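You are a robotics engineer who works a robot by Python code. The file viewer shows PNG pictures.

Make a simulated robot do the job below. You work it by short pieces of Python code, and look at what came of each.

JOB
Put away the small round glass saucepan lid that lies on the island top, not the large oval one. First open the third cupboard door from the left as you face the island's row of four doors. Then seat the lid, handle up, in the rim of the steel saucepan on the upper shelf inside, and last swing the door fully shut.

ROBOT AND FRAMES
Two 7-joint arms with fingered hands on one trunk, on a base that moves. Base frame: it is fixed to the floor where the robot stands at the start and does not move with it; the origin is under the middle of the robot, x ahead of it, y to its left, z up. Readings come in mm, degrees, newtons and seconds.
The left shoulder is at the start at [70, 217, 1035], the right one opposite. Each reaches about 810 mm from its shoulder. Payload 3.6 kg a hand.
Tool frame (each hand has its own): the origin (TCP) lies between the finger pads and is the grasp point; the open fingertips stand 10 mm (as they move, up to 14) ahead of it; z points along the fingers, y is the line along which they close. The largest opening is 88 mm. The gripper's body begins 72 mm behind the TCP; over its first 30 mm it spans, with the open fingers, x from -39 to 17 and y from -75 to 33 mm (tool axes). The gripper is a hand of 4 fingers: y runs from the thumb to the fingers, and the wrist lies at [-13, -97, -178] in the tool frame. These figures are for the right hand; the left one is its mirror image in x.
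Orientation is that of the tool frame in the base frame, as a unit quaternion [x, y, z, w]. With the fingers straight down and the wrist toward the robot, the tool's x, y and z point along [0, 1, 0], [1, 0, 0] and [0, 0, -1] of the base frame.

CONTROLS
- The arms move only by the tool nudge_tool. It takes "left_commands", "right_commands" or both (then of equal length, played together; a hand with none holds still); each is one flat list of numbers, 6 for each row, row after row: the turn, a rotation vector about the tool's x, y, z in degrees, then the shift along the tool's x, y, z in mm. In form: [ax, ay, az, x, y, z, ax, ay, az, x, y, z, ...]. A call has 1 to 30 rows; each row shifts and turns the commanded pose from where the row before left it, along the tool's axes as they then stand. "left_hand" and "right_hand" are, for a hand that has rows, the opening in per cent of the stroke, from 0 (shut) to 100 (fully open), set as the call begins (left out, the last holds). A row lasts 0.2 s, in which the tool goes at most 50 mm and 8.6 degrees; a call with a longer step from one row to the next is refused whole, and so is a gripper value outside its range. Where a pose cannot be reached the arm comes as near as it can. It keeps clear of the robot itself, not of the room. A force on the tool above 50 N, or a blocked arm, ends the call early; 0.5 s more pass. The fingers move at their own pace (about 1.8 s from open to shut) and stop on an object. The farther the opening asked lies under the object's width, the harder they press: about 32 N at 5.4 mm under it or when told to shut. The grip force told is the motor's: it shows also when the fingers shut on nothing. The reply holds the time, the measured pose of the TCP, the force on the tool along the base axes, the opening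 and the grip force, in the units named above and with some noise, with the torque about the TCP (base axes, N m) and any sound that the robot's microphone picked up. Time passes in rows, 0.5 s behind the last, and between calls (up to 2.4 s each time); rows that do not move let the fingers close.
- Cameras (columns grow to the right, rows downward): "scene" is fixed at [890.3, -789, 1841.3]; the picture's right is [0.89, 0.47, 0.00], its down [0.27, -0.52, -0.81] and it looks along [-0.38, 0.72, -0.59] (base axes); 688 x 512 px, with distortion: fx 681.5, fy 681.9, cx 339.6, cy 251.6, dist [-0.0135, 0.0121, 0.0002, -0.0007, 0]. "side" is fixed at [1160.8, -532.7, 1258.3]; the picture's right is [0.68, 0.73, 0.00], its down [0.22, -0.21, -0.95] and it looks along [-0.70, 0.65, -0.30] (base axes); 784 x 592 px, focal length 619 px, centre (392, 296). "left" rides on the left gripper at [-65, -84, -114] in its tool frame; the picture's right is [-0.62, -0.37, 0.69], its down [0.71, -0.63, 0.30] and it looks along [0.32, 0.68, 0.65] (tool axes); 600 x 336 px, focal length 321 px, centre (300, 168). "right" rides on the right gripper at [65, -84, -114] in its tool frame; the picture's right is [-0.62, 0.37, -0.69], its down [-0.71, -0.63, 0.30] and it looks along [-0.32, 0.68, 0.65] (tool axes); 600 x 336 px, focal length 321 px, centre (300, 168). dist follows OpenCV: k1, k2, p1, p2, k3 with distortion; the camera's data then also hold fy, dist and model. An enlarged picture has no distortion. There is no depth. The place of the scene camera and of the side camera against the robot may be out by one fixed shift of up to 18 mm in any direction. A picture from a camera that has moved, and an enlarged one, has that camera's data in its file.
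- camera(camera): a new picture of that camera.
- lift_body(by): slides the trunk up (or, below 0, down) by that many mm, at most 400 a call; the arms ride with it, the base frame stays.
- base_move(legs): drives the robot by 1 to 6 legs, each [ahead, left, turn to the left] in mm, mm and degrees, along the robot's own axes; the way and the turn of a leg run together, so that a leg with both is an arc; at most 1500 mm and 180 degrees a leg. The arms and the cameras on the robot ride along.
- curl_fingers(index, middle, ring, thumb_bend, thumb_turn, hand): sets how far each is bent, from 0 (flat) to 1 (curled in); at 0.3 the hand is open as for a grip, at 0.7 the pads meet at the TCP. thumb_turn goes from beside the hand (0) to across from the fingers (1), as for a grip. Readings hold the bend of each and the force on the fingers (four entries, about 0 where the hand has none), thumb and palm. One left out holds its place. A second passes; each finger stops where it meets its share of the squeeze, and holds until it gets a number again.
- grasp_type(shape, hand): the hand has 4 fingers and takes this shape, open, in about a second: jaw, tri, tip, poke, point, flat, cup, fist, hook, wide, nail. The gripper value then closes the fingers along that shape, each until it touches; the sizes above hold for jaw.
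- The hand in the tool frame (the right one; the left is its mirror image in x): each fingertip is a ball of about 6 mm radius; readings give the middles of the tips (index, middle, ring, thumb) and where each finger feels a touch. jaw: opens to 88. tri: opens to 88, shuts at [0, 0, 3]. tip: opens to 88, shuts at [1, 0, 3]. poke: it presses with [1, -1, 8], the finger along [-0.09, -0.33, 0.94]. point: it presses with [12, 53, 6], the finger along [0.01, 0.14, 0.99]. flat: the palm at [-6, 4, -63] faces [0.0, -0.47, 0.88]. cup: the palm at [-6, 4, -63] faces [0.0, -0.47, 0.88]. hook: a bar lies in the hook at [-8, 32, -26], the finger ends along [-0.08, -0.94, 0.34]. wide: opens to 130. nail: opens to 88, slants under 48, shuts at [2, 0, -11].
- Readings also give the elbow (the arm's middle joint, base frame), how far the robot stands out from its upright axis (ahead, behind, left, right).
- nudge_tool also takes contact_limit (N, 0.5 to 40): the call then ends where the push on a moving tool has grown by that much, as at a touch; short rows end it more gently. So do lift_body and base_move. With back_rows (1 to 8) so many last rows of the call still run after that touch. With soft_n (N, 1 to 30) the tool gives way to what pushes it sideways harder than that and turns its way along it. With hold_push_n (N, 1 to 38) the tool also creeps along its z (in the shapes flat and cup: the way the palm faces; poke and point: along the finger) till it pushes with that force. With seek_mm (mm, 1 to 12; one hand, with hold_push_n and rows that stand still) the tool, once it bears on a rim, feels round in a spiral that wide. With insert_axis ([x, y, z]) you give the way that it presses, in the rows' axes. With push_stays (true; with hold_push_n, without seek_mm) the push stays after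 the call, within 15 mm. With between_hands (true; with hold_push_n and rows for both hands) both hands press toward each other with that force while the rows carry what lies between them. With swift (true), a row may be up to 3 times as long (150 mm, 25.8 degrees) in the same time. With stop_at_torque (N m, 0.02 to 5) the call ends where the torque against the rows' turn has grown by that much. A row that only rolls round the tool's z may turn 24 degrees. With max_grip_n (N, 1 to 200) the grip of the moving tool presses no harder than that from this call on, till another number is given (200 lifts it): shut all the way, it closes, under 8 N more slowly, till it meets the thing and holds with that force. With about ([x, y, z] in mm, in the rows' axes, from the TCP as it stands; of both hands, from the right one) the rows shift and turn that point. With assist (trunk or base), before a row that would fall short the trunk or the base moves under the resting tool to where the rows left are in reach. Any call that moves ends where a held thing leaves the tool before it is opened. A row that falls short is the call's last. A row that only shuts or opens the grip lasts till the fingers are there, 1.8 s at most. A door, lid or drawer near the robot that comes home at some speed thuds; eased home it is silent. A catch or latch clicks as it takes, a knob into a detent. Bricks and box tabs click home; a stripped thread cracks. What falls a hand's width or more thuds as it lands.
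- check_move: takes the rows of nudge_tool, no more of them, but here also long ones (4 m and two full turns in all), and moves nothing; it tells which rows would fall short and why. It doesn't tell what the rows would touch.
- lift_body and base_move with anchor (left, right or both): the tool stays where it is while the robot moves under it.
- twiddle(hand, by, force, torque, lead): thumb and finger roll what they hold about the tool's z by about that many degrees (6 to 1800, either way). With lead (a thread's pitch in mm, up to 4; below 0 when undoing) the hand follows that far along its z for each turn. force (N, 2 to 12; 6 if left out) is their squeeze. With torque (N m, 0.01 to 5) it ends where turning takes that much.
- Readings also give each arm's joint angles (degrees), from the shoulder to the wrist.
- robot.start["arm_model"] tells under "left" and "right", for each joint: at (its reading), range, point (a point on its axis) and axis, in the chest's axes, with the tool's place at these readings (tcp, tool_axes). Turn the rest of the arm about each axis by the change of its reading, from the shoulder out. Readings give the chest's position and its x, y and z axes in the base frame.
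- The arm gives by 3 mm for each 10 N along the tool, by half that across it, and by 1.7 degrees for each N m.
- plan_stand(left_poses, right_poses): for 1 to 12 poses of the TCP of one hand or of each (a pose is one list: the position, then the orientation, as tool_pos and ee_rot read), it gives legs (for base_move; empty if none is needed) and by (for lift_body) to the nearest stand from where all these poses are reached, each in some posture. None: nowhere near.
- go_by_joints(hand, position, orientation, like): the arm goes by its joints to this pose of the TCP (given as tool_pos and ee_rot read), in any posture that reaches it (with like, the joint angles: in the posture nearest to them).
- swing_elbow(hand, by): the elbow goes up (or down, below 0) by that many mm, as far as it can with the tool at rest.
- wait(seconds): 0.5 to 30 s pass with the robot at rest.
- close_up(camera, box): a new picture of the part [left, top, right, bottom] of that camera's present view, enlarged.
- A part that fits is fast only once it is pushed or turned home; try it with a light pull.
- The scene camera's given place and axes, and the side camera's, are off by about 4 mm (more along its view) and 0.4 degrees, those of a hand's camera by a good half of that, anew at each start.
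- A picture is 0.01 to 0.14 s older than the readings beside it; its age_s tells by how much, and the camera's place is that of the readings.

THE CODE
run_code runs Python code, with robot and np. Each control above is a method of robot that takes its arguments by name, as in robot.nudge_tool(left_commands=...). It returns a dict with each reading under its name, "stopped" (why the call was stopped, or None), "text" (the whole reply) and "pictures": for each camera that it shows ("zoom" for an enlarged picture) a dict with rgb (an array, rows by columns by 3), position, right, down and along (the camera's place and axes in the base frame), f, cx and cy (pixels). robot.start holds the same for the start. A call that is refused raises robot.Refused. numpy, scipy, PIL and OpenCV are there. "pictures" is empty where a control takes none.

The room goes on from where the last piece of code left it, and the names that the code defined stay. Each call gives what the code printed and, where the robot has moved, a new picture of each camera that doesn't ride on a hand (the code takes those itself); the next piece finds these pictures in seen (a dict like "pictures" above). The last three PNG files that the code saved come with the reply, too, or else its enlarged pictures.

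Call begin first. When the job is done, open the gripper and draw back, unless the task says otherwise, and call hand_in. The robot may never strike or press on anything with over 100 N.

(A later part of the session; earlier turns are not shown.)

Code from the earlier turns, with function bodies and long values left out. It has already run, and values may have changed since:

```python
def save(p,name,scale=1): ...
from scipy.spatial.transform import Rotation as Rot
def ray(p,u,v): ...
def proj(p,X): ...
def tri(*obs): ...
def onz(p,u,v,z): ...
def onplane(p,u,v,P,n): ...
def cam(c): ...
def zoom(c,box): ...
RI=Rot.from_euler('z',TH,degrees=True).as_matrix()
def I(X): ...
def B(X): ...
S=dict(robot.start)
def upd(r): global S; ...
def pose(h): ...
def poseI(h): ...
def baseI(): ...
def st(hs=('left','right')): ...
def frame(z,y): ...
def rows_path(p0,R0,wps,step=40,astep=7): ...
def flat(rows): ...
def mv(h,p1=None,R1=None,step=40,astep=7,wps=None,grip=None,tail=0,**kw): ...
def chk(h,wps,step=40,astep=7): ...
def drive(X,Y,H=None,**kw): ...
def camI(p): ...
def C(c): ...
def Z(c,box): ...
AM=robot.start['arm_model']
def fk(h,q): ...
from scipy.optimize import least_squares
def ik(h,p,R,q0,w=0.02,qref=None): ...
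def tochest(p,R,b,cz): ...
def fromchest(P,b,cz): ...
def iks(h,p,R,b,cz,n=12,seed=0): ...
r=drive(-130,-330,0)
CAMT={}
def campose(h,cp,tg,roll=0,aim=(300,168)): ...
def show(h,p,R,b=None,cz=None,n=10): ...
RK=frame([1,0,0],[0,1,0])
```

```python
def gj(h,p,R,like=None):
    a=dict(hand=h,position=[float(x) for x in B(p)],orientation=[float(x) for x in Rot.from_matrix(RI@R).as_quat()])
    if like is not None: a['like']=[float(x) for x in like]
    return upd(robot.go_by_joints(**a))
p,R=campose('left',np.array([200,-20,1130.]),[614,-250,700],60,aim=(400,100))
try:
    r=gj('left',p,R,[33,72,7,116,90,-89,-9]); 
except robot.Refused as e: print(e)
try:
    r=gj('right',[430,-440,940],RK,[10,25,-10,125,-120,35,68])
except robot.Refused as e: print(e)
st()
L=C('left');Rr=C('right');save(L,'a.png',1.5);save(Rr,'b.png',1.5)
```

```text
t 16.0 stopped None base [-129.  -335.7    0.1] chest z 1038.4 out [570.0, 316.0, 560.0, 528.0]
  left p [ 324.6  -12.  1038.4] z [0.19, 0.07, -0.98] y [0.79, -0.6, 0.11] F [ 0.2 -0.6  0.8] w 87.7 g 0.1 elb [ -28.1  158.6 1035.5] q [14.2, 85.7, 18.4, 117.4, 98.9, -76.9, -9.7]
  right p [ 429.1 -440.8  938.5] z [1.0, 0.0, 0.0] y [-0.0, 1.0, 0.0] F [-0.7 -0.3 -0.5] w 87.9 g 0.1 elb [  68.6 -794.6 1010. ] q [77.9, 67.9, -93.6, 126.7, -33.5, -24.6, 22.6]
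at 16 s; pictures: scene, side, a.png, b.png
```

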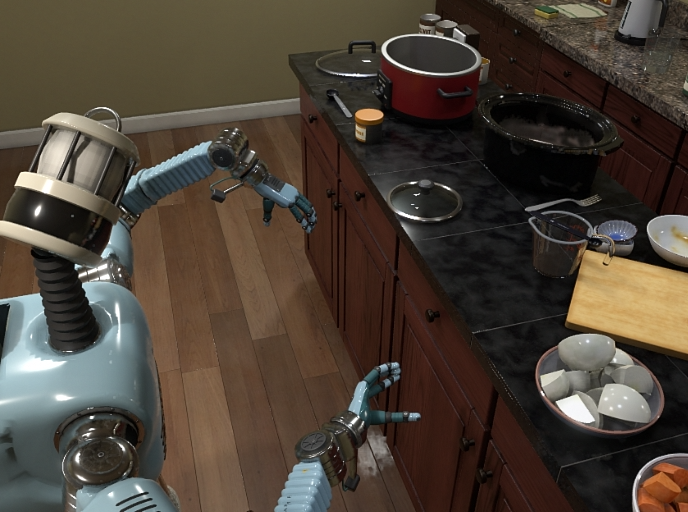

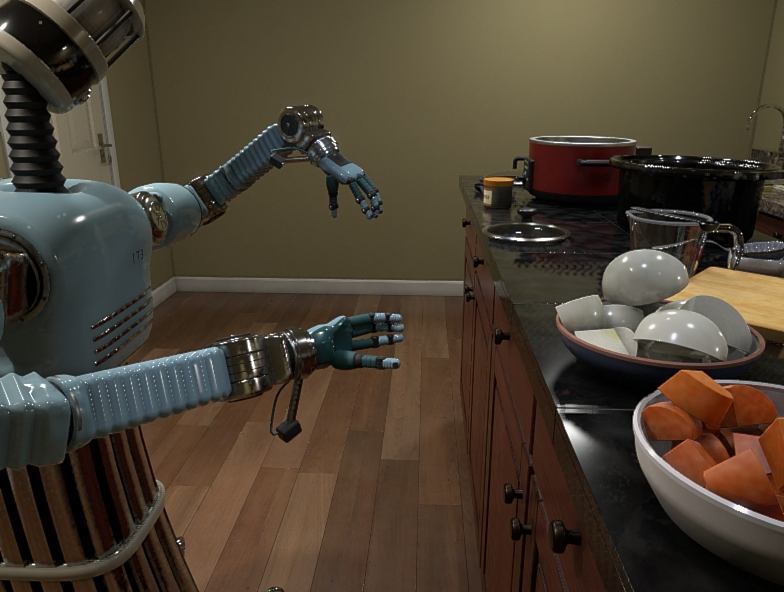

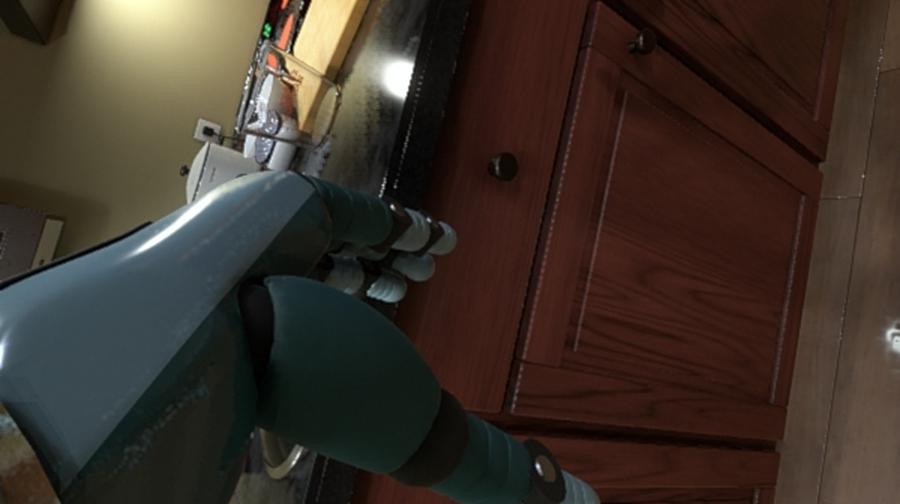

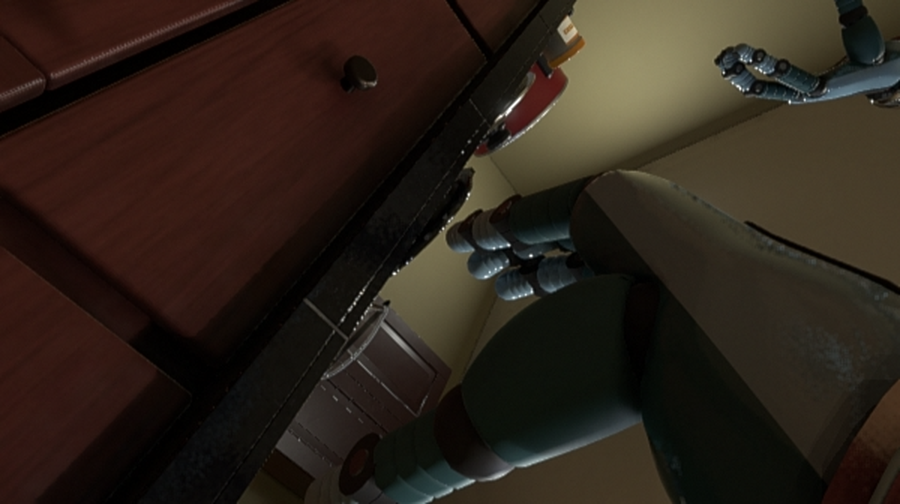

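```python
ex=np.array([1.,0,0]);ey=np.array([0,1.,0]);ez=np.array([0,0,1.])
for n,uv in dict(TL=(510,413),BL=(783,440),BR=(822,172),TR=(597,2),d2BR=(779,453)).items(): print(n,onplane(L,uv[0]/1.5,uv[1]/1.5,[614,0,0],ex))
print('knob',onplane(L,646/1.5,41/1.5,[588,0,0],ex))
print('drawer knob',tri((L,504/1.5,166/1.5),(Rr,361/1.5,72/1.5)))
upd(robot.lift_body(by=-245))
drive(-130,-250,0)
st()
upd(robot.grasp_type(shape='tri',hand='right'))
print(S['right_fingertips'])
chk('right',[([530,-389,694],RK),([597,-389,694],RK)]);
```

```text
TL [614.   82.6 757. ]
BL [614.   85.5 107.7]
BR [ 614.  -420.2  111. ]
TR [ 614.  -415.8  754.5]
d2BR [614.  108.8 115.5]
knob [ 588.  -389.3  686.3]
drawer knob (array([ 593.6, -169.2,  851.4]), array([0., 0.]))
t 22.2 stopped None base [-131.7 -247.8   -0.4] chest z 792.1 out [571.0, 318.0, 559.0, 528.0]
  left p [323.8  75.7 793.8] z [0.19, 0.07, -0.98] y [0.79, -0.6, 0.11] F [-0.1 -0.4 -0.5] w 87.7 g 0.0 elb [-32.4 247.  791.8] q [14.0, 86.9, 18.6, 116.9, 99.9, -76.3, -9.8]
  right p [ 430.5 -353.4  695. ] z [1.0, 0.0, 0.0] y [-0.0, 1.0, -0.0] F [-0.4  0.1 -0.1] w 87.9 g 0.0 elb [  67.5 -711.5  766.1] q [80.6, 67.8, -95.9, 126.7, -33.4, -24.8, 23.4]
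[[7.5, 49.2, 2.0], [-7.3, 49.7, 2.7], [-21.0, -5.7, -41.8], [-0.6, -49.2, 1.6]]
every row is in reach
right fingertips at the last pose, as now bent (base frame): [[667.0, 172.0, 687.0], [667.0, 174.0, 701.0], [673.0, 103.0, 715.0], [735.0, 101.0, 694.0]]
at 23 s; pictures: scene, side
```

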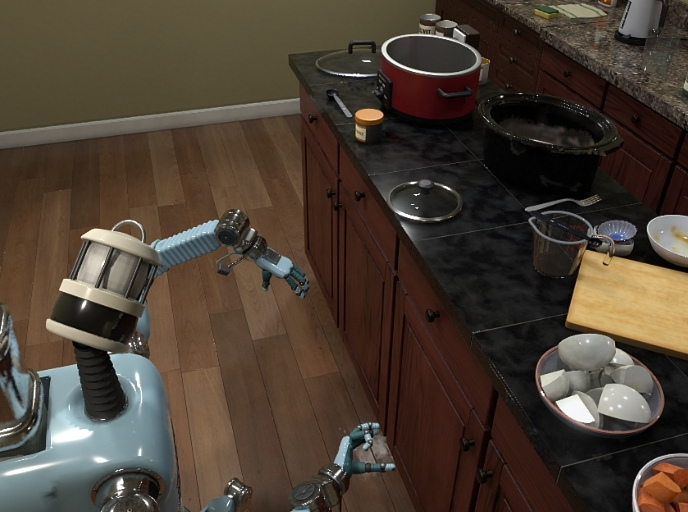

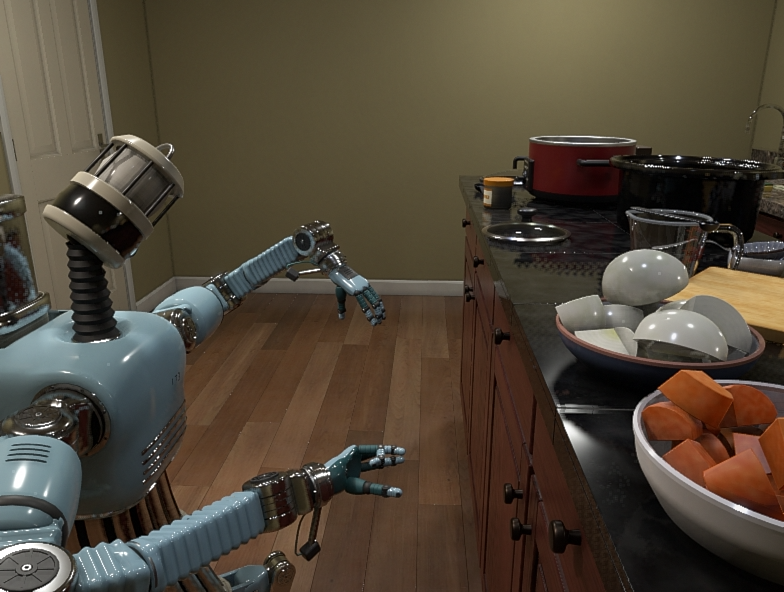

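```python
mv('right',[545,-389,690],RK,grip=62,tail=2);st(['right'])
Rr=C('right');save(Rr,'a.png',1.5)
A=Z('side',[430,445,560,545]);save(A,'b.png')
Cz=Z('scene',[390,390,505,480]);save(Cz,'c.png')
p,R=poseI('right')
for t in S['right_fingertips']:
    X=p+R@np.array(t); print(X,proj(A,X),proj(Cz,X),proj(Rr,X)*1.5)
print(proj(Rr,[588,-389,693.5])*1.5,proj(Rr,[588,-389,686])*1.5)
```

```text
t 24.6 stopped None base [-131.8 -248.    -0.4] chest z 792.1 out [684.0, 318.0, 559.0, 503.0]
  right p [ 542.8 -390.   692.1] z [1.0, 0.0, 0.0] y [-0.0, 1.0, -0.0] F [0.6 0.  0.1] w 54.6 g 0.1 elb [ 109.1 -680.9  733.2] q [68.2, 56.2, -77.3, 99.2, -50.1, -6.1, 37.4]
[ 547.6 -357.3  684.7] [278.9 238.4] [286.5 284.1] [441.5 260.4]
[ 546.1 -357.   699.2] [275.2 189.9] [285.6 259. ] [468.9 286.3]
[ 497.2 -396.3  713.2] [ 93.1 226.8] [205.3 349.9] [585.3 378. ]
[ 545.6 -423.4  692.1] [291.9 372.5] [356.  415.9] [371.3 432.9]
[351.5 361.4] [337.8 348.5]
at 25 s; pictures: scene, side, a.png, b.png, c.png
```

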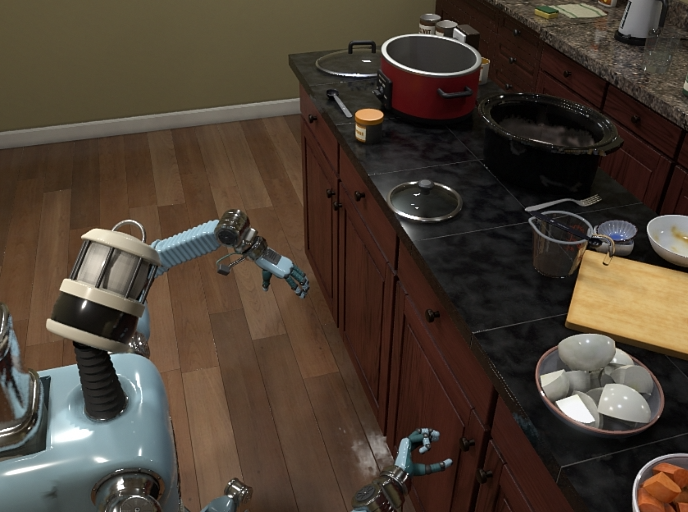

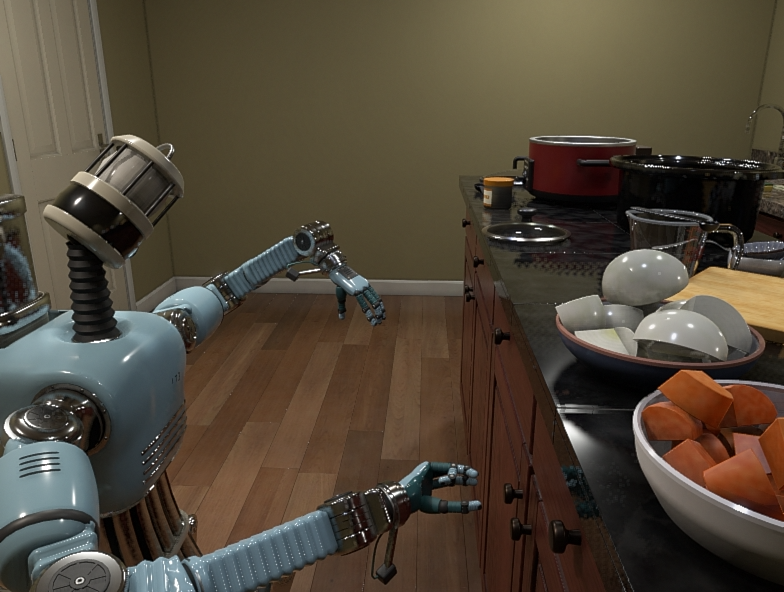

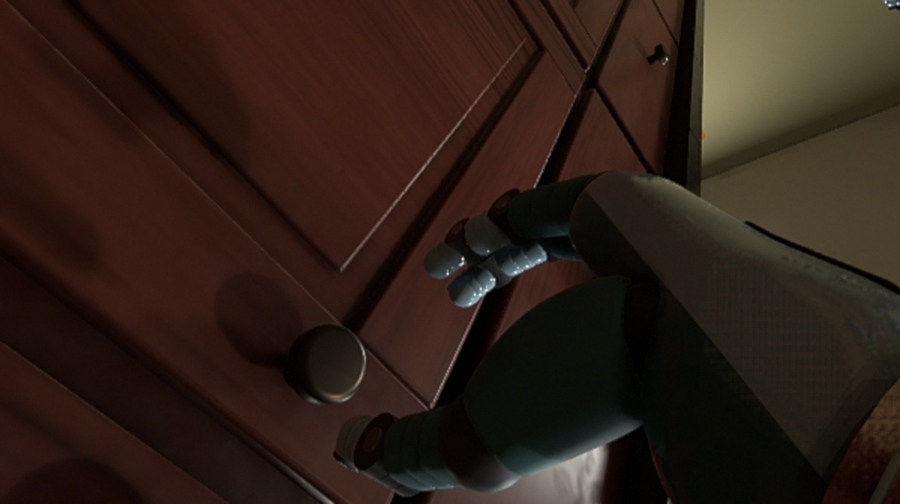

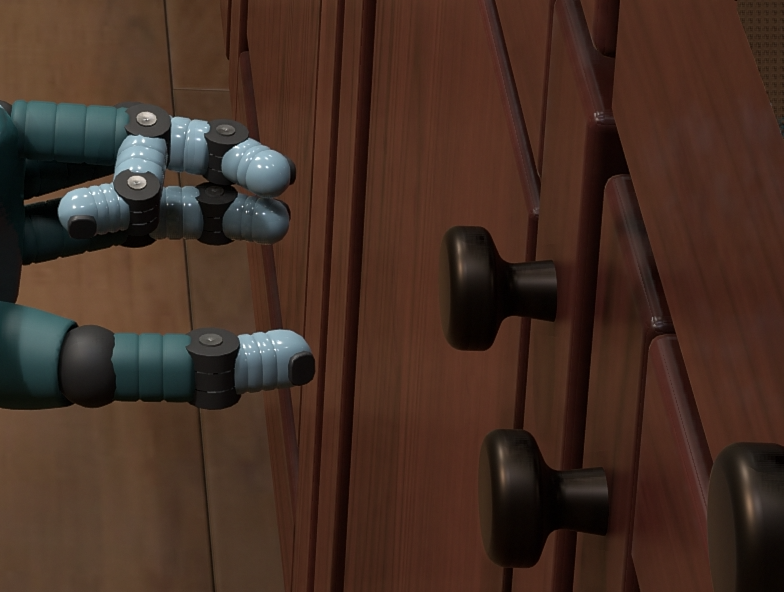

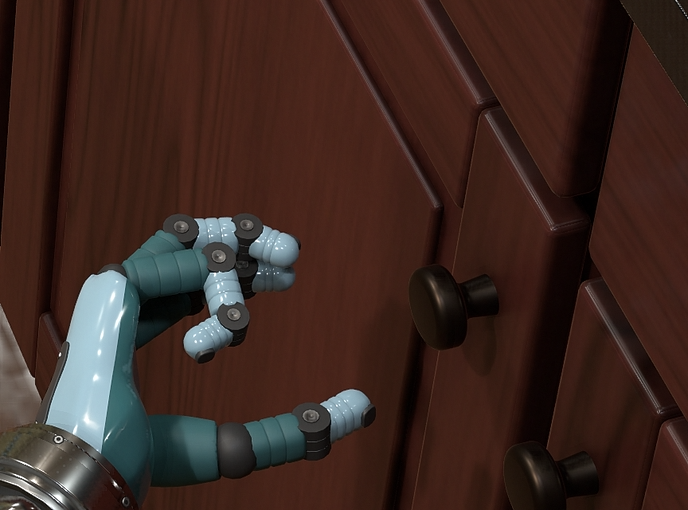

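```python
t1=tri((A,290,355),(Cz,356,409));t2=tri((A,270,173),(Cz,282,249));t3=tri((A,82,210),(Cz,202,343))
T=[p+R@np.array(t) for t in S['right_fingertips']]
print(t1[0]-T[3],t2[0]-T[1],t3[0]-T[2],t1[1],t2[1],t3[1])
kf=tri((A,451,288),(Cz,427,308));print(kf)
OFF=np.mean([t1[0]-T[3],t2[0]-T[1],t3[0]-T[2]],0);print('off',OFF,'knob',kf[0]-OFF)
print(tri((Rr,335/1.5,362/1.5),(L,646/1.5,41/1.5)))
print(onplane(Rr,335/1.5,362/1.5,kf[0]-OFF,ex))
```

```text
[-0.9 -0.7  5.3] [-1.3  1.7  3.9] [-2.6 -1.3  5.8] [0.1 0.1] [0.1 0.1] [0.4 0.4]
(array([ 588.7, -388.3,  693.3]), array([0.5, 0.5]))
off [-1.6 -0.1  5. ] knob [ 590.3 -388.1  688.2]
(array([ 588.9, -391.5,  687. ]), array([2.2, 2.2]))
[ 590.3 -392.5  689. ]
at 25 s; pictures: none, as the robot has not moved
```

```python
mv('right',[575,-390,688],RK,tail=1)
mv('right',[600,-390,688],RK,step=8,contact_limit=6);st(['right'])
r=upd(robot.nudge_tool(right_commands=[0]*6,right_hand=0));st(['right'])
print(r['text'])
Rr=C('right');save(Rr,'a.png',1.5)
A=Z('side',[430,445,560,545]);save(A,'b.png')
Cz=Z('scene',[390,390,505,480]);save(Cz,'c.png')
```

```text
t 26.7 stopped None base [-131.8 -248.    -0.4] chest z 792.1 out [742.0, 318.0, 559.0, 466.0]
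  right p [ 600.9 -390.6  684.6] z [1.0, -0.0, -0.0] y [0.0, 1.0, 0.0] F [-0.4  0.6  0.2] w 54.6 g 0.2 elb [ 133.8 -635.3  693.5] q [60.5, 43.8, -63.1, 82.3, -55.3, 4.4, 34.1]
t 29.2 stopped None base [-131.8 -248.    -0.4] chest z 790.8 out [742.0, 318.0, 559.0, 463.0]
  right p [ 601.6 -390.2  676.4] z [1.0, 0.0, -0.01] y [-0.0, 1.0, -0.01] F [ 6.5  2.  -3.8] w 11.0 g 31.7 elb [ 134.9 -638.1  688.2] q [58.5, 42.9, -60.8, 81.5, -55.6, 5.9, 32.4]
clock: 29.2
left_tool_pos: [181.2, 279.9, 792.6]
left_ee_rot: [0.656, 0.748, 0.095, -0.028]
left_wrist_force: [1.0, 0.0, 0.6]
left_mean force: [-0.05, -0.11, 0.17]
left_moment: [0.01, 0.01, 0.01]
left_gripper_width: 87.7
left_grip_force: 0.0
left_shape: jaw
left_bend: [0.3, 0.3, 0.3, 0.3, 0.97]
left_finger forces: [0.0, 0.0, 0.0, 0.0, 0.0, 0.0]
left_fingertips: [[-5.0, 49.1, 2.2], [9.1, 50.6, 2.5], [23.1, 50.1, 0.3], [0.1, -50.3, 1.6]]
left_joint angles: [14.0, 87.0, 18.6, 116.9, 99.9, -76.3, -9.8]
left_elbow: [-195.2, 154.7, 791.8]
right_tool_pos: [703.5, 138.8, 676.4]
right_ee_rot: [-0.269, 0.656, 0.263, 0.654]
right_wrist_force: [3.3, 6.0, -3.8]
right_mean force: [1.17, 1.09, -0.35]
right_moment: [0.0, -0.12, 0.14]
right_gripper_width: 11.0
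right_grip_force: 31.7
right_shape: tri
right_bend: [0.72, 0.69, 0.99, 0.66, 1.0]
right_finger forces: [0.1, 9.7, 0.1, 0.1, 0.1, 0.0]
right_fingertips: [[3.4, 3.1, -0.3], [-7.5, 8.7, 1.4], [-20.9, -6.1, -50.3], [4.4, -3.7, -0.7]]
right_touch: [-, [-10.0, 5.9, 5.1], -, -]
right_joint angles: [58.5, 42.9, -60.8, 81.5, -55.6, 5.9, 32.4]
right_elbow: [541.1, -364.1, 688.2]
right joints allow a turn about the tool's z of: [60.0, 0.0]
trunk travel left (down, up): [-281.0, 659.0]
robot x, y, heading: [78.1, -269.8, 43.7]
stands out: [742.0, 318.0, 559.0, 463.0]
chest position: [81.1, -268.4, 790.8]
chest axes: [[0.7193, 0.6947, -0.0026], [-0.6947, 0.7193, 0.0001], [0.002, 0.0018, 1.0]]
at 29 s; pictures: scene, side, a.png, b.png, c.png
```

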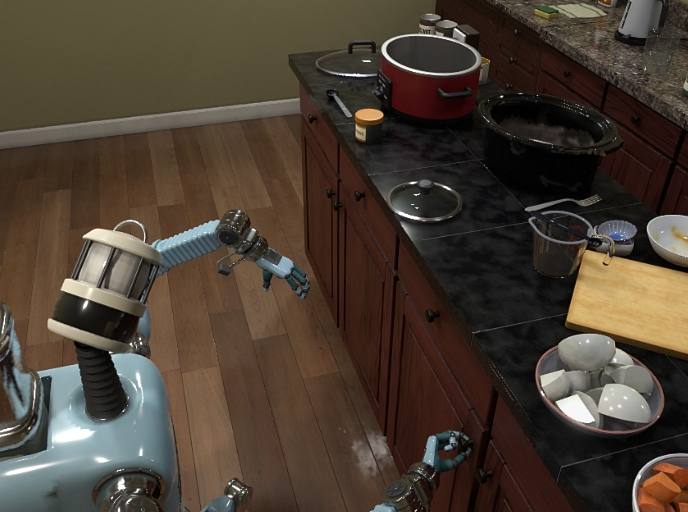

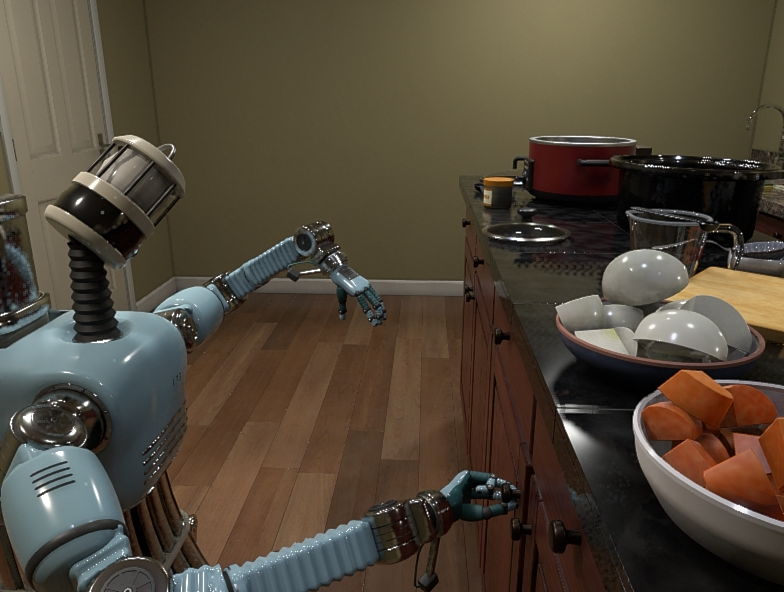

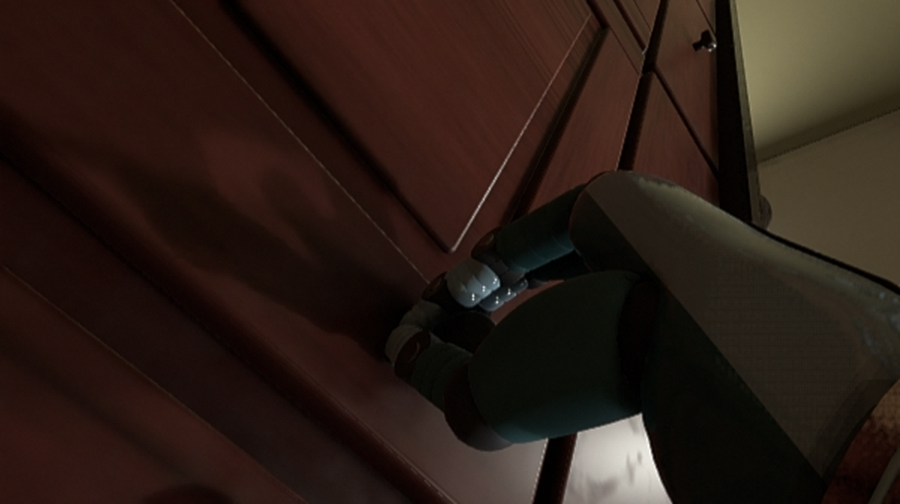

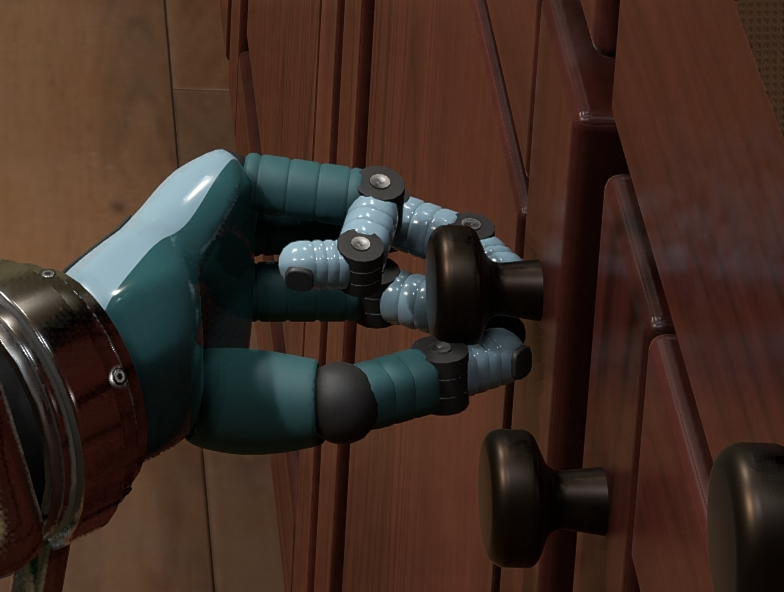

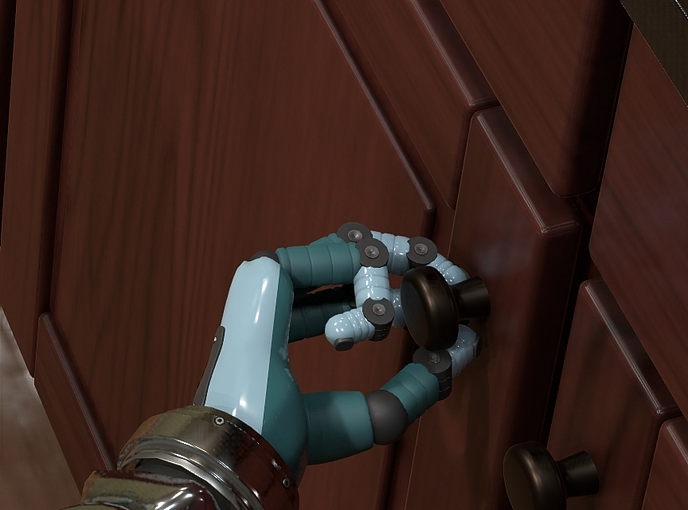

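```python
r=upd(robot.nudge_tool(right_commands=[0]*6,right_hand=62));st(['right'])
upd(robot.wait(seconds=1));st(['right'])
upd(robot.nudge_tool(right_commands=[0,0,0,0,0,-5]*2));st(['right'])
upd(robot.wait(seconds=1));st(['right'])
A=Z('side',[430,445,560,545]);save(A,'b.png')
Cz=Z('scene',[390,390,505,480]);save(Cz,'c.png')
```

```text
t 31.0 stopped None base [-131.8 -248.    -0.4] chest z 790.8 out [743.0, 318.0, 559.0, 464.0]
  right p [ 600.7 -391.1  679.3] z [1.0, -0.0, -0.01] y [0.0, 1.0, -0.0] F [-0.4 -0.4  0.5] w 56.0 g 0.0 elb [ 134.2 -637.5  688.1] q [58.8, 43.0, -61.1, 81.5, -55.5, 5.9, 32.5]
t 32.0 stopped None base [-131.8 -248.    -0.4] chest z 790.8 out [743.0, 318.0, 559.0, 464.0]
  right p [ 600.5 -391.1  679.5] z [1.0, 0.0, -0.0] y [-0.0, 1.0, -0.0] F [ 1.1 -0.3  0.5] w 55.9 g 0.1 elb [ 134.2 -637.5  688.1] q [58.8, 42.9, -61.1, 81.5, -55.5, 5.9, 32.5]
t 32.8 stopped None base [-131.8 -248.    -0.4] chest z 790.8 out [732.0, 318.0, 559.0, 474.0]
  right p [ 589.5 -391.   685. ] z [1.0, -0.01, 0.0] y [0.01, 1.0, 0.0] F [ 0.5 -0.2  0.4] w 55.9 g 0.1 elb [ 129.2 -648.1  697.2] q [60.7, 46.0, -64.8, 85.6, -55.1, 2.3, 34.9]
t 33.8 stopped None base [-131.8 -248.    -0.4] chest z 790.8 out [732.0, 318.0, 559.0, 473.0]
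  right p [ 589.7 -391.2  684.8] z [1.0, -0.01, 0.0] y [0.01, 1.0, 0.0] F [-0.5 -0.2  0.1] w 55.9 g 0.0 elb [ 129.2 -648.1  697.2] q [60.6, 45.9, -64.7, 85.5, -55.1, 2.3, 34.8]
at 34 s; pictures: scene, side, b.png, c.png
```

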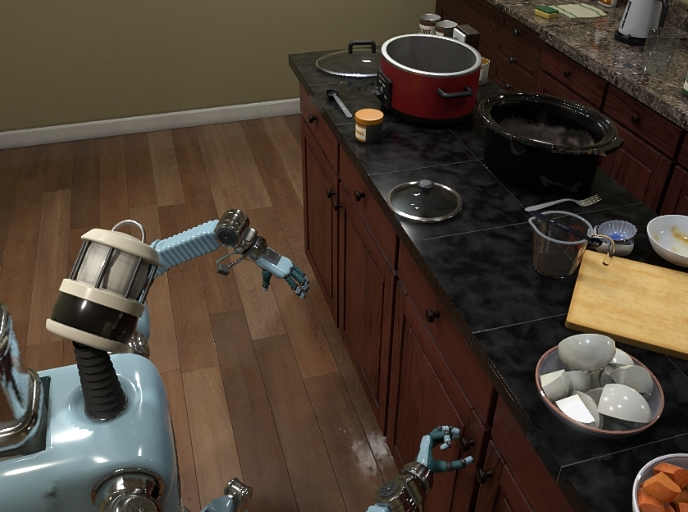

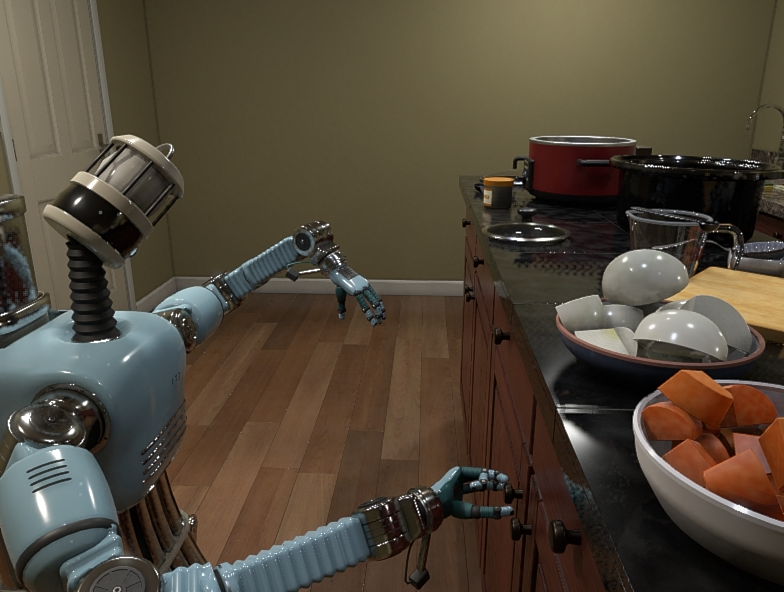

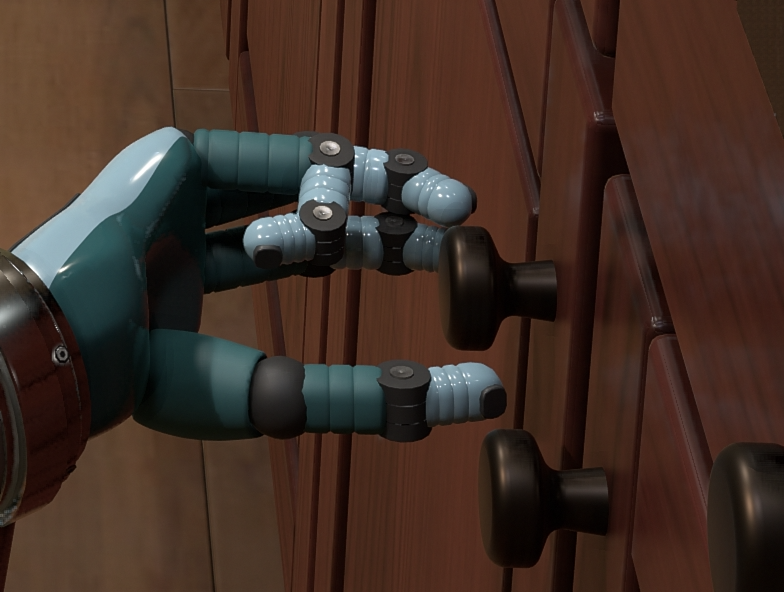

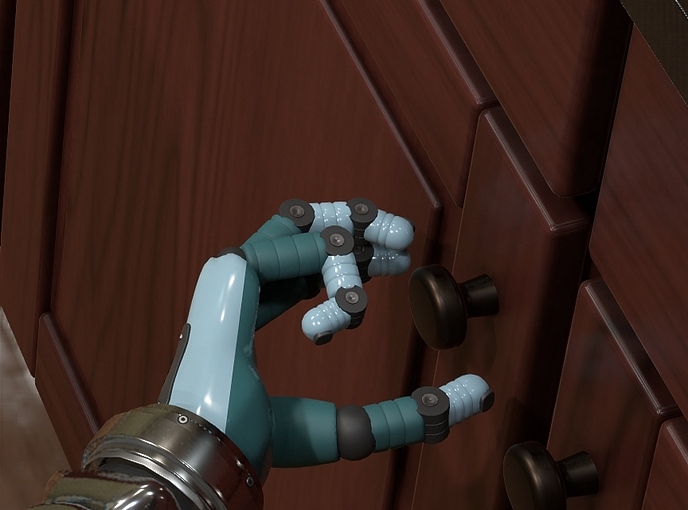

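```python
def fine(h,p,R=None,tol=0.9,n=5,gain=0.8,**kw):
    p=np.array(p,float)
    for i in range(n):
        p0,R0=poseI(h); R1=R0 if R is None else R
        e=p-p0; rv=Rot.from_matrix(R0.T@R1).as_rotvec()
        if np.linalg.norm(e)<tol and np.degrees(np.linalg.norm(rv))<0.6: break
        r=mv(h,p0+gain*e,R0@Rot.from_rotvec(gain*rv).as_matrix(),step=15,astep=4,**kw)
        if r['stopped']: break
    print('fine',h,i,poseI(h)[0]-p)
fine('right',[600,-390,688.5],RK,n=7);st(['right'])
A=Z('side',[430,445,560,545]);save(A,'b.png')
Cz=Z('scene',[390,390,505,480]);save(Cz,'c.png')
Rr=C('right');save(Rr,'a.png',1.5)
```

```text
fine right 6 [ 1.6 -1.9 -0.7]
t 37.5 stopped None base [-131.8 -248.    -0.4] chest z 790.8 out [743.0, 318.0, 559.0, 465.0]
  right p [ 601.6 -391.9  687.8] z [1.0, 0.0, 0.0] y [-0.0, 1.0, -0.01] F [ 0.  -0.1 -0.1] w 55.9 g 0.1 elb [ 137.2 -637.6  693.4] q [60.6, 43.6, -62.4, 81.8, -55.3, 5.5, 33.3]
at 38 s; pictures: scene, side, b.png, c.png, a.png
```

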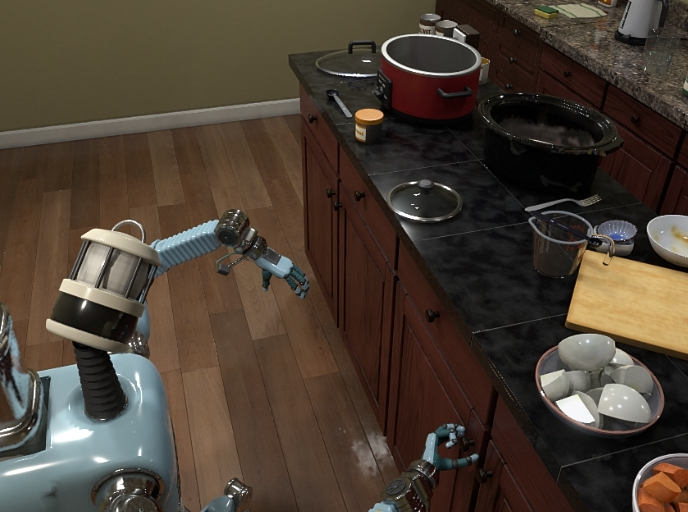

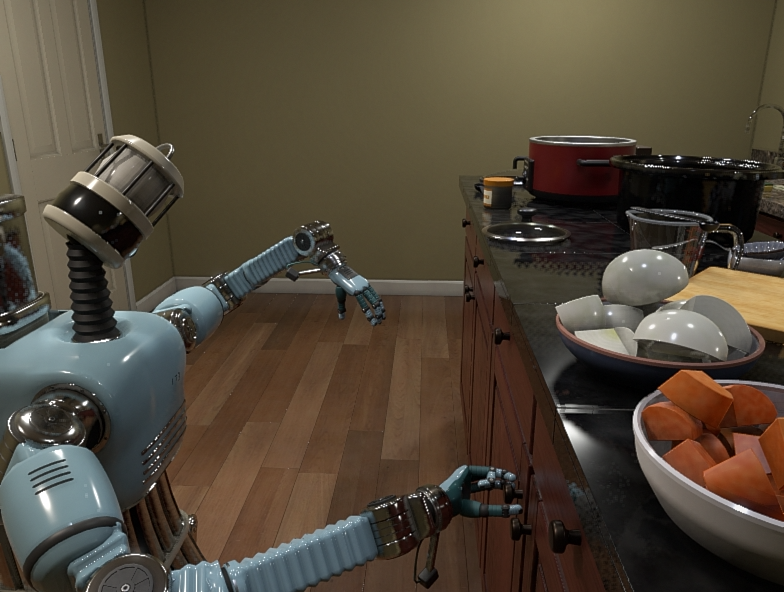

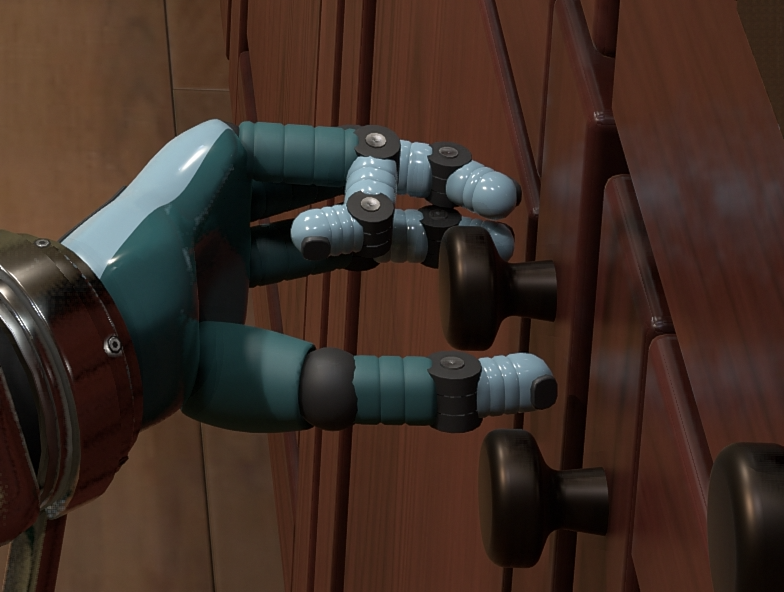

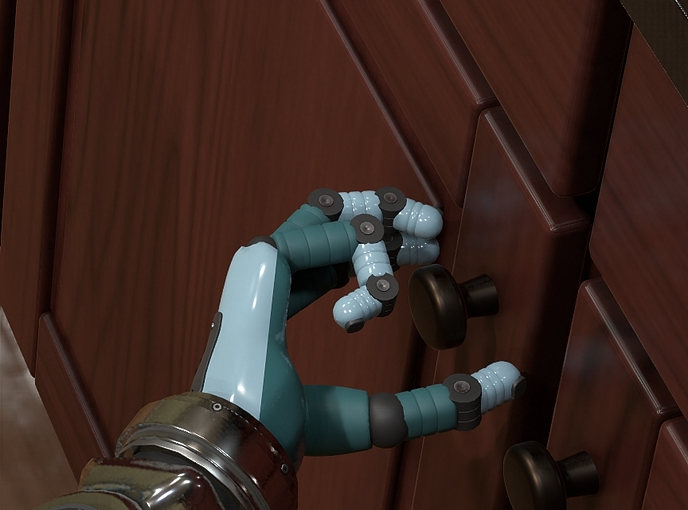

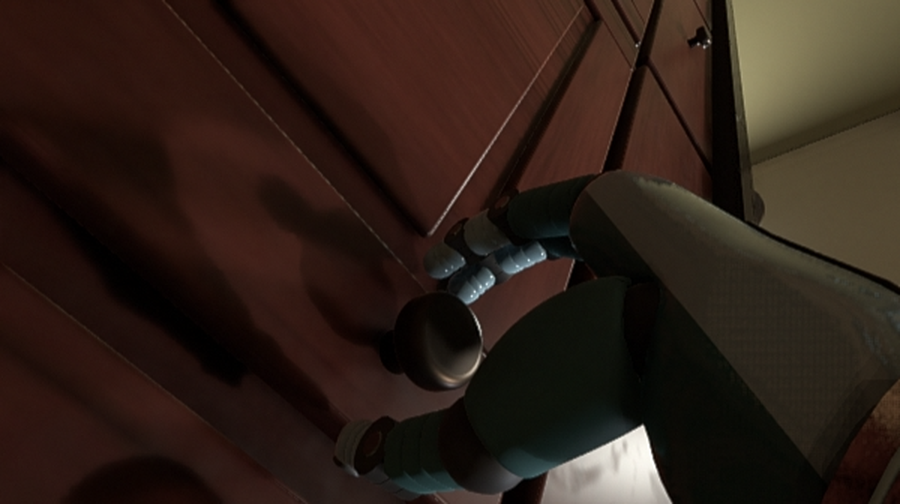

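```python
def hs(h): print('   tips',S[h+'_fingertips'],'ff',S[h+'_finger forces'],'touch',S.get(h+'_touch'),'M',np.round(I(S[h+'_moment']),2).tolist())
r=upd(robot.nudge_tool(right_commands=[0]*6,right_hand=0,max_grip_n=14));st(['right']);hs('right')
upd(robot.wait(seconds=0.5));st(['right']);hs('right')
A=Z('side',[430,445,560,545]);save(A,'b.png')
Cz=Z('scene',[390,390,505,480]);save(Cz,'c.png')
```

```text
t 39.8 stopped None base [-131.8 -248.    -0.4] chest z 790.8 out [744.0, 318.0, 559.0, 464.0]
  right p [ 602.7 -390.   688.4] z [1.0, 0.0, 0.0] y [-0.0, 1.0, -0.01] F [ 2.3  1.5 -0.7] w 14.0 g 13.7 elb [ 138.2 -639.6  693.8] q [60.4, 43.3, -62.0, 81.6, -55.3, 5.8, 33.0]
   tips [[6.6, 10.1, 3.3], [-7.1, 9.5, 3.5], [-21.1, -6.0, -49.7], [0.6, -13.9, 1.7]] ff [7.1, 8.9, 0.0, 0.0, 12.3, 0.0] touch [[6.6, 12.7, -5.9], [-4.4, 6.5, 6.1], None, [0.5, -14.1, -5.4]] M [0.02, -0.06, 0.12]
t 40.3 stopped None base [-131.8 -248.    -0.4] chest z 790.8 out [744.0, 318.0, 559.0, 464.0]
  right p [ 602.5 -390.3  688.5] z [1.0, 0.0, 0.0] y [-0.0, 1.0, -0.01] F [ 2.4  1.7 -0.1] w 13.2 g 13.6 elb [ 138.2 -639.6  693.8] q [60.1, 43.2, -61.6, 81.6, -55.3, 6.0, 32.9]
   tips [[6.6, 10.1, 3.3], [-7.0, 9.5, 2.4], [-21.1, -4.8, -52.5], [0.6, -13.9, 1.7]] ff [8.1, 8.9, 0.1, 0.1, 13.5, 0.0] touch [[7.3, 12.4, -6.7], [-3.5, 7.5, 5.9], None, [0.4, -13.9, -4.7]] M [0.02, -0.05, 0.08]
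at 40 s; pictures: scene, side, b.png, c.png
```

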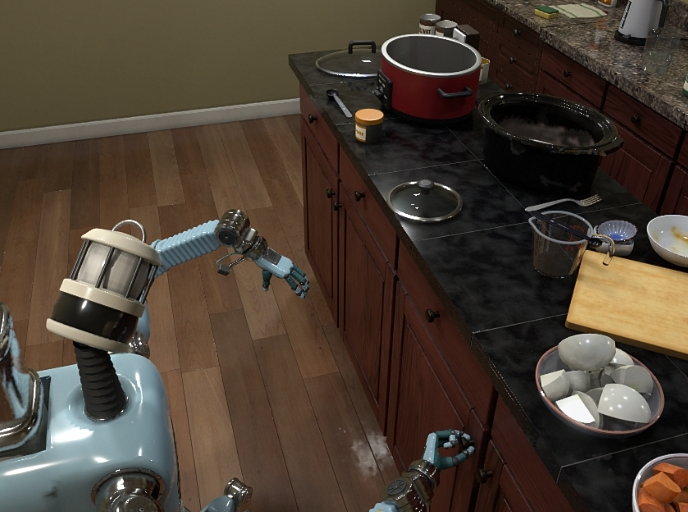

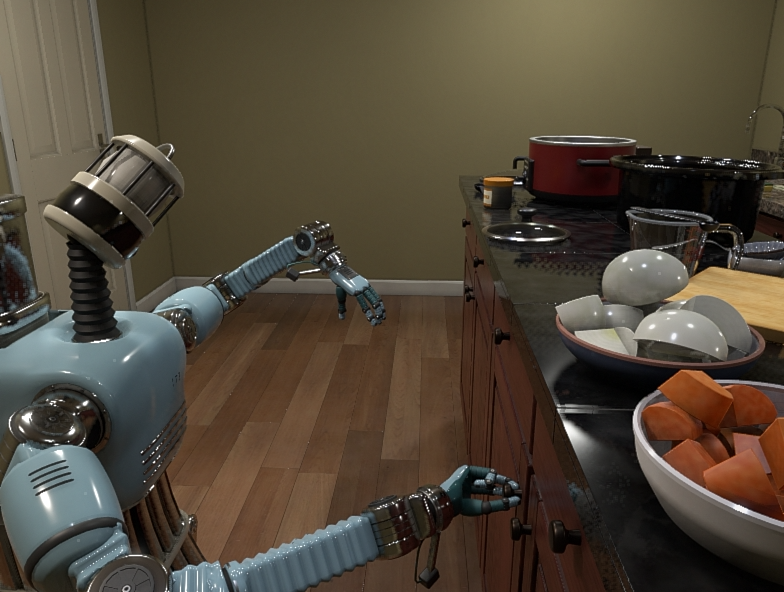

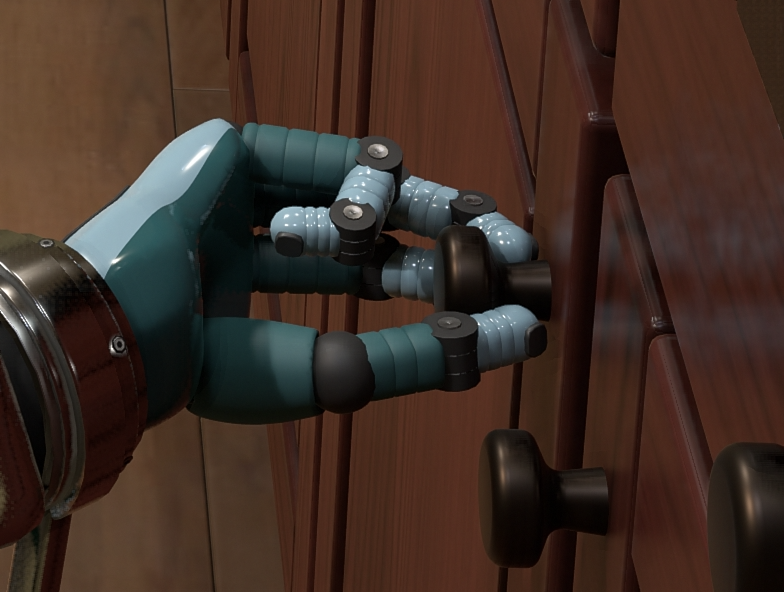

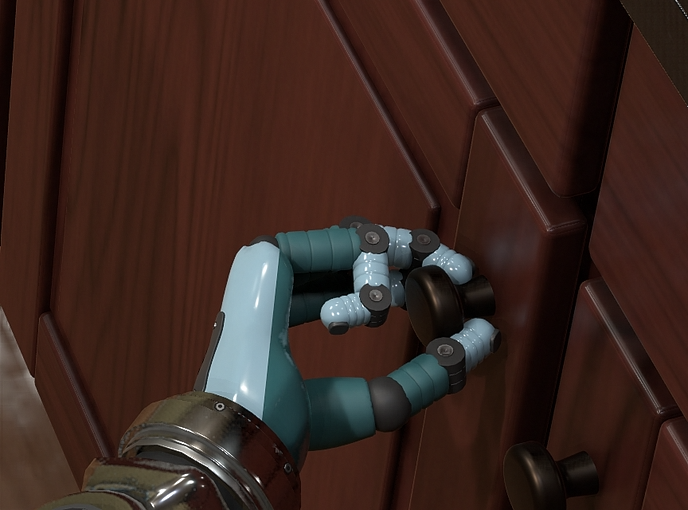

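```python
p,R=poseI('left');mv('left',p+[0,0,90],R)
H=np.array([622.,84,0])
def arc(h,deg,stepdeg=2,**kw):
    p,R=poseI(h); n=int(np.ceil(abs(deg)/stepdeg)); wps=[]
    for i in range(1,n+1):
        Q=Rot.from_euler('z',-deg*i/n,degrees=True).as_matrix()
        wps.append((H+Q@(p-H),Q@R))
    return mv(h,wps=wps,step=49,**kw)
def dang(p): 
    v=p-H; return (np.degrees(np.arctan2(-v[0],-v[1]))-np.degrees(np.arctan2(622-603.5,474)))
for d,s in((2,0.5),(4,1),(6,1.5)):
    r=arc('right',d,s);st(['right']);hs('right');print('door',dang(poseI('right')[0]), [l for l in r['text'].split('\n') if 'sound' in l or 'heard' in l])
    if r['stopped']:break
```

```text
t 42.6 stopped None base [-131.8 -248.    -0.4] chest z 790.8 out [729.0, 318.0, 546.0, 478.0]
  right p [ 586.  -389.1  688.4] z [1.0, -0.04, 0.0] y [0.04, 1.0, -0.01] F [ 5.5  2.1 -0.4] w 12.5 g 13.7 elb [ 130.7 -653.5  719.9] q [67.2, 48.3, -73.9, 87.8, -53.1, -3.3, 37.7]
   tips [[6.6, 10.1, 3.3], [-7.3, 9.6, 3.1], [-21.3, -2.8, -54.4], [0.6, -13.9, 1.7]] ff [7.8, 9.4, 0.0, 0.0, 14.3, 0.0] touch [[6.8, 13.9, -5.3], [-3.5, 7.4, 7.3], None, [-0.1, -13.5, -5.9]] M [0.02, -0.04, 0.17]
door 2.122042077716762 []
t 44.4 stopped None base [-131.8 -248.    -0.4] chest z 790.8 out [695.0, 318.0, 546.0, 490.0]
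  right p [ 551.8 -386.2  688.7] z [1.0, -0.1, 0.01] y [0.1, 1.0, -0.0] F [ 0.1  2.5 -1.1] w 11.9 g 14.4 elb [ 120.4 -672.5  751.6] q [78.6, 53.9, -90.7, 99.1, -39.0, -17.0, 31.6]
   tips [[8.0, 10.1, 2.6], [-5.6, 9.5, 3.0], [-21.3, -2.8, -54.4], [0.6, -13.9, 1.7]] ff [6.3, 10.3, 0.0, 0.0, 13.5, 0.0] touch [[8.1, 13.2, -7.1], [-3.0, 7.0, 7.0], None, [-0.5, -14.0, -6.9]] M [0.04, -0.07, 0.17]
door 6.253241743570388 []
t 46.1 stopped None base [-131.8 -248.    -0.4] chest z 791.2 out [646.0, 318.0, 546.0, 503.0]
  right p [ 502.1 -376.3  689.3] z [0.98, -0.2, 0.01] y [0.2, 0.98, -0.0] F [-1.2 -0.5  0.3] w 11.9 g 13.8 elb [ 113.  -682.9  772.4] q [84.9, 57.1, -99.9, 113.3, -27.3, -33.9, 21.9]
   tips [[7.9, 8.4, 3.4], [-5.7, 8.9, 2.4], [-21.3, -2.8, -54.4], [0.6, -13.9, 1.7]] ff [5.7, 8.6, 0.1, 0.1, 14.1, 0.1] touch [[8.3, 12.0, -6.2], [-2.4, 7.5, 7.3], None, [0.1, -15.4, -6.5]] M [0.03, -0.08, 0.13]
door 12.365295281033772 []
at 46 s; pictures: scene, side
```

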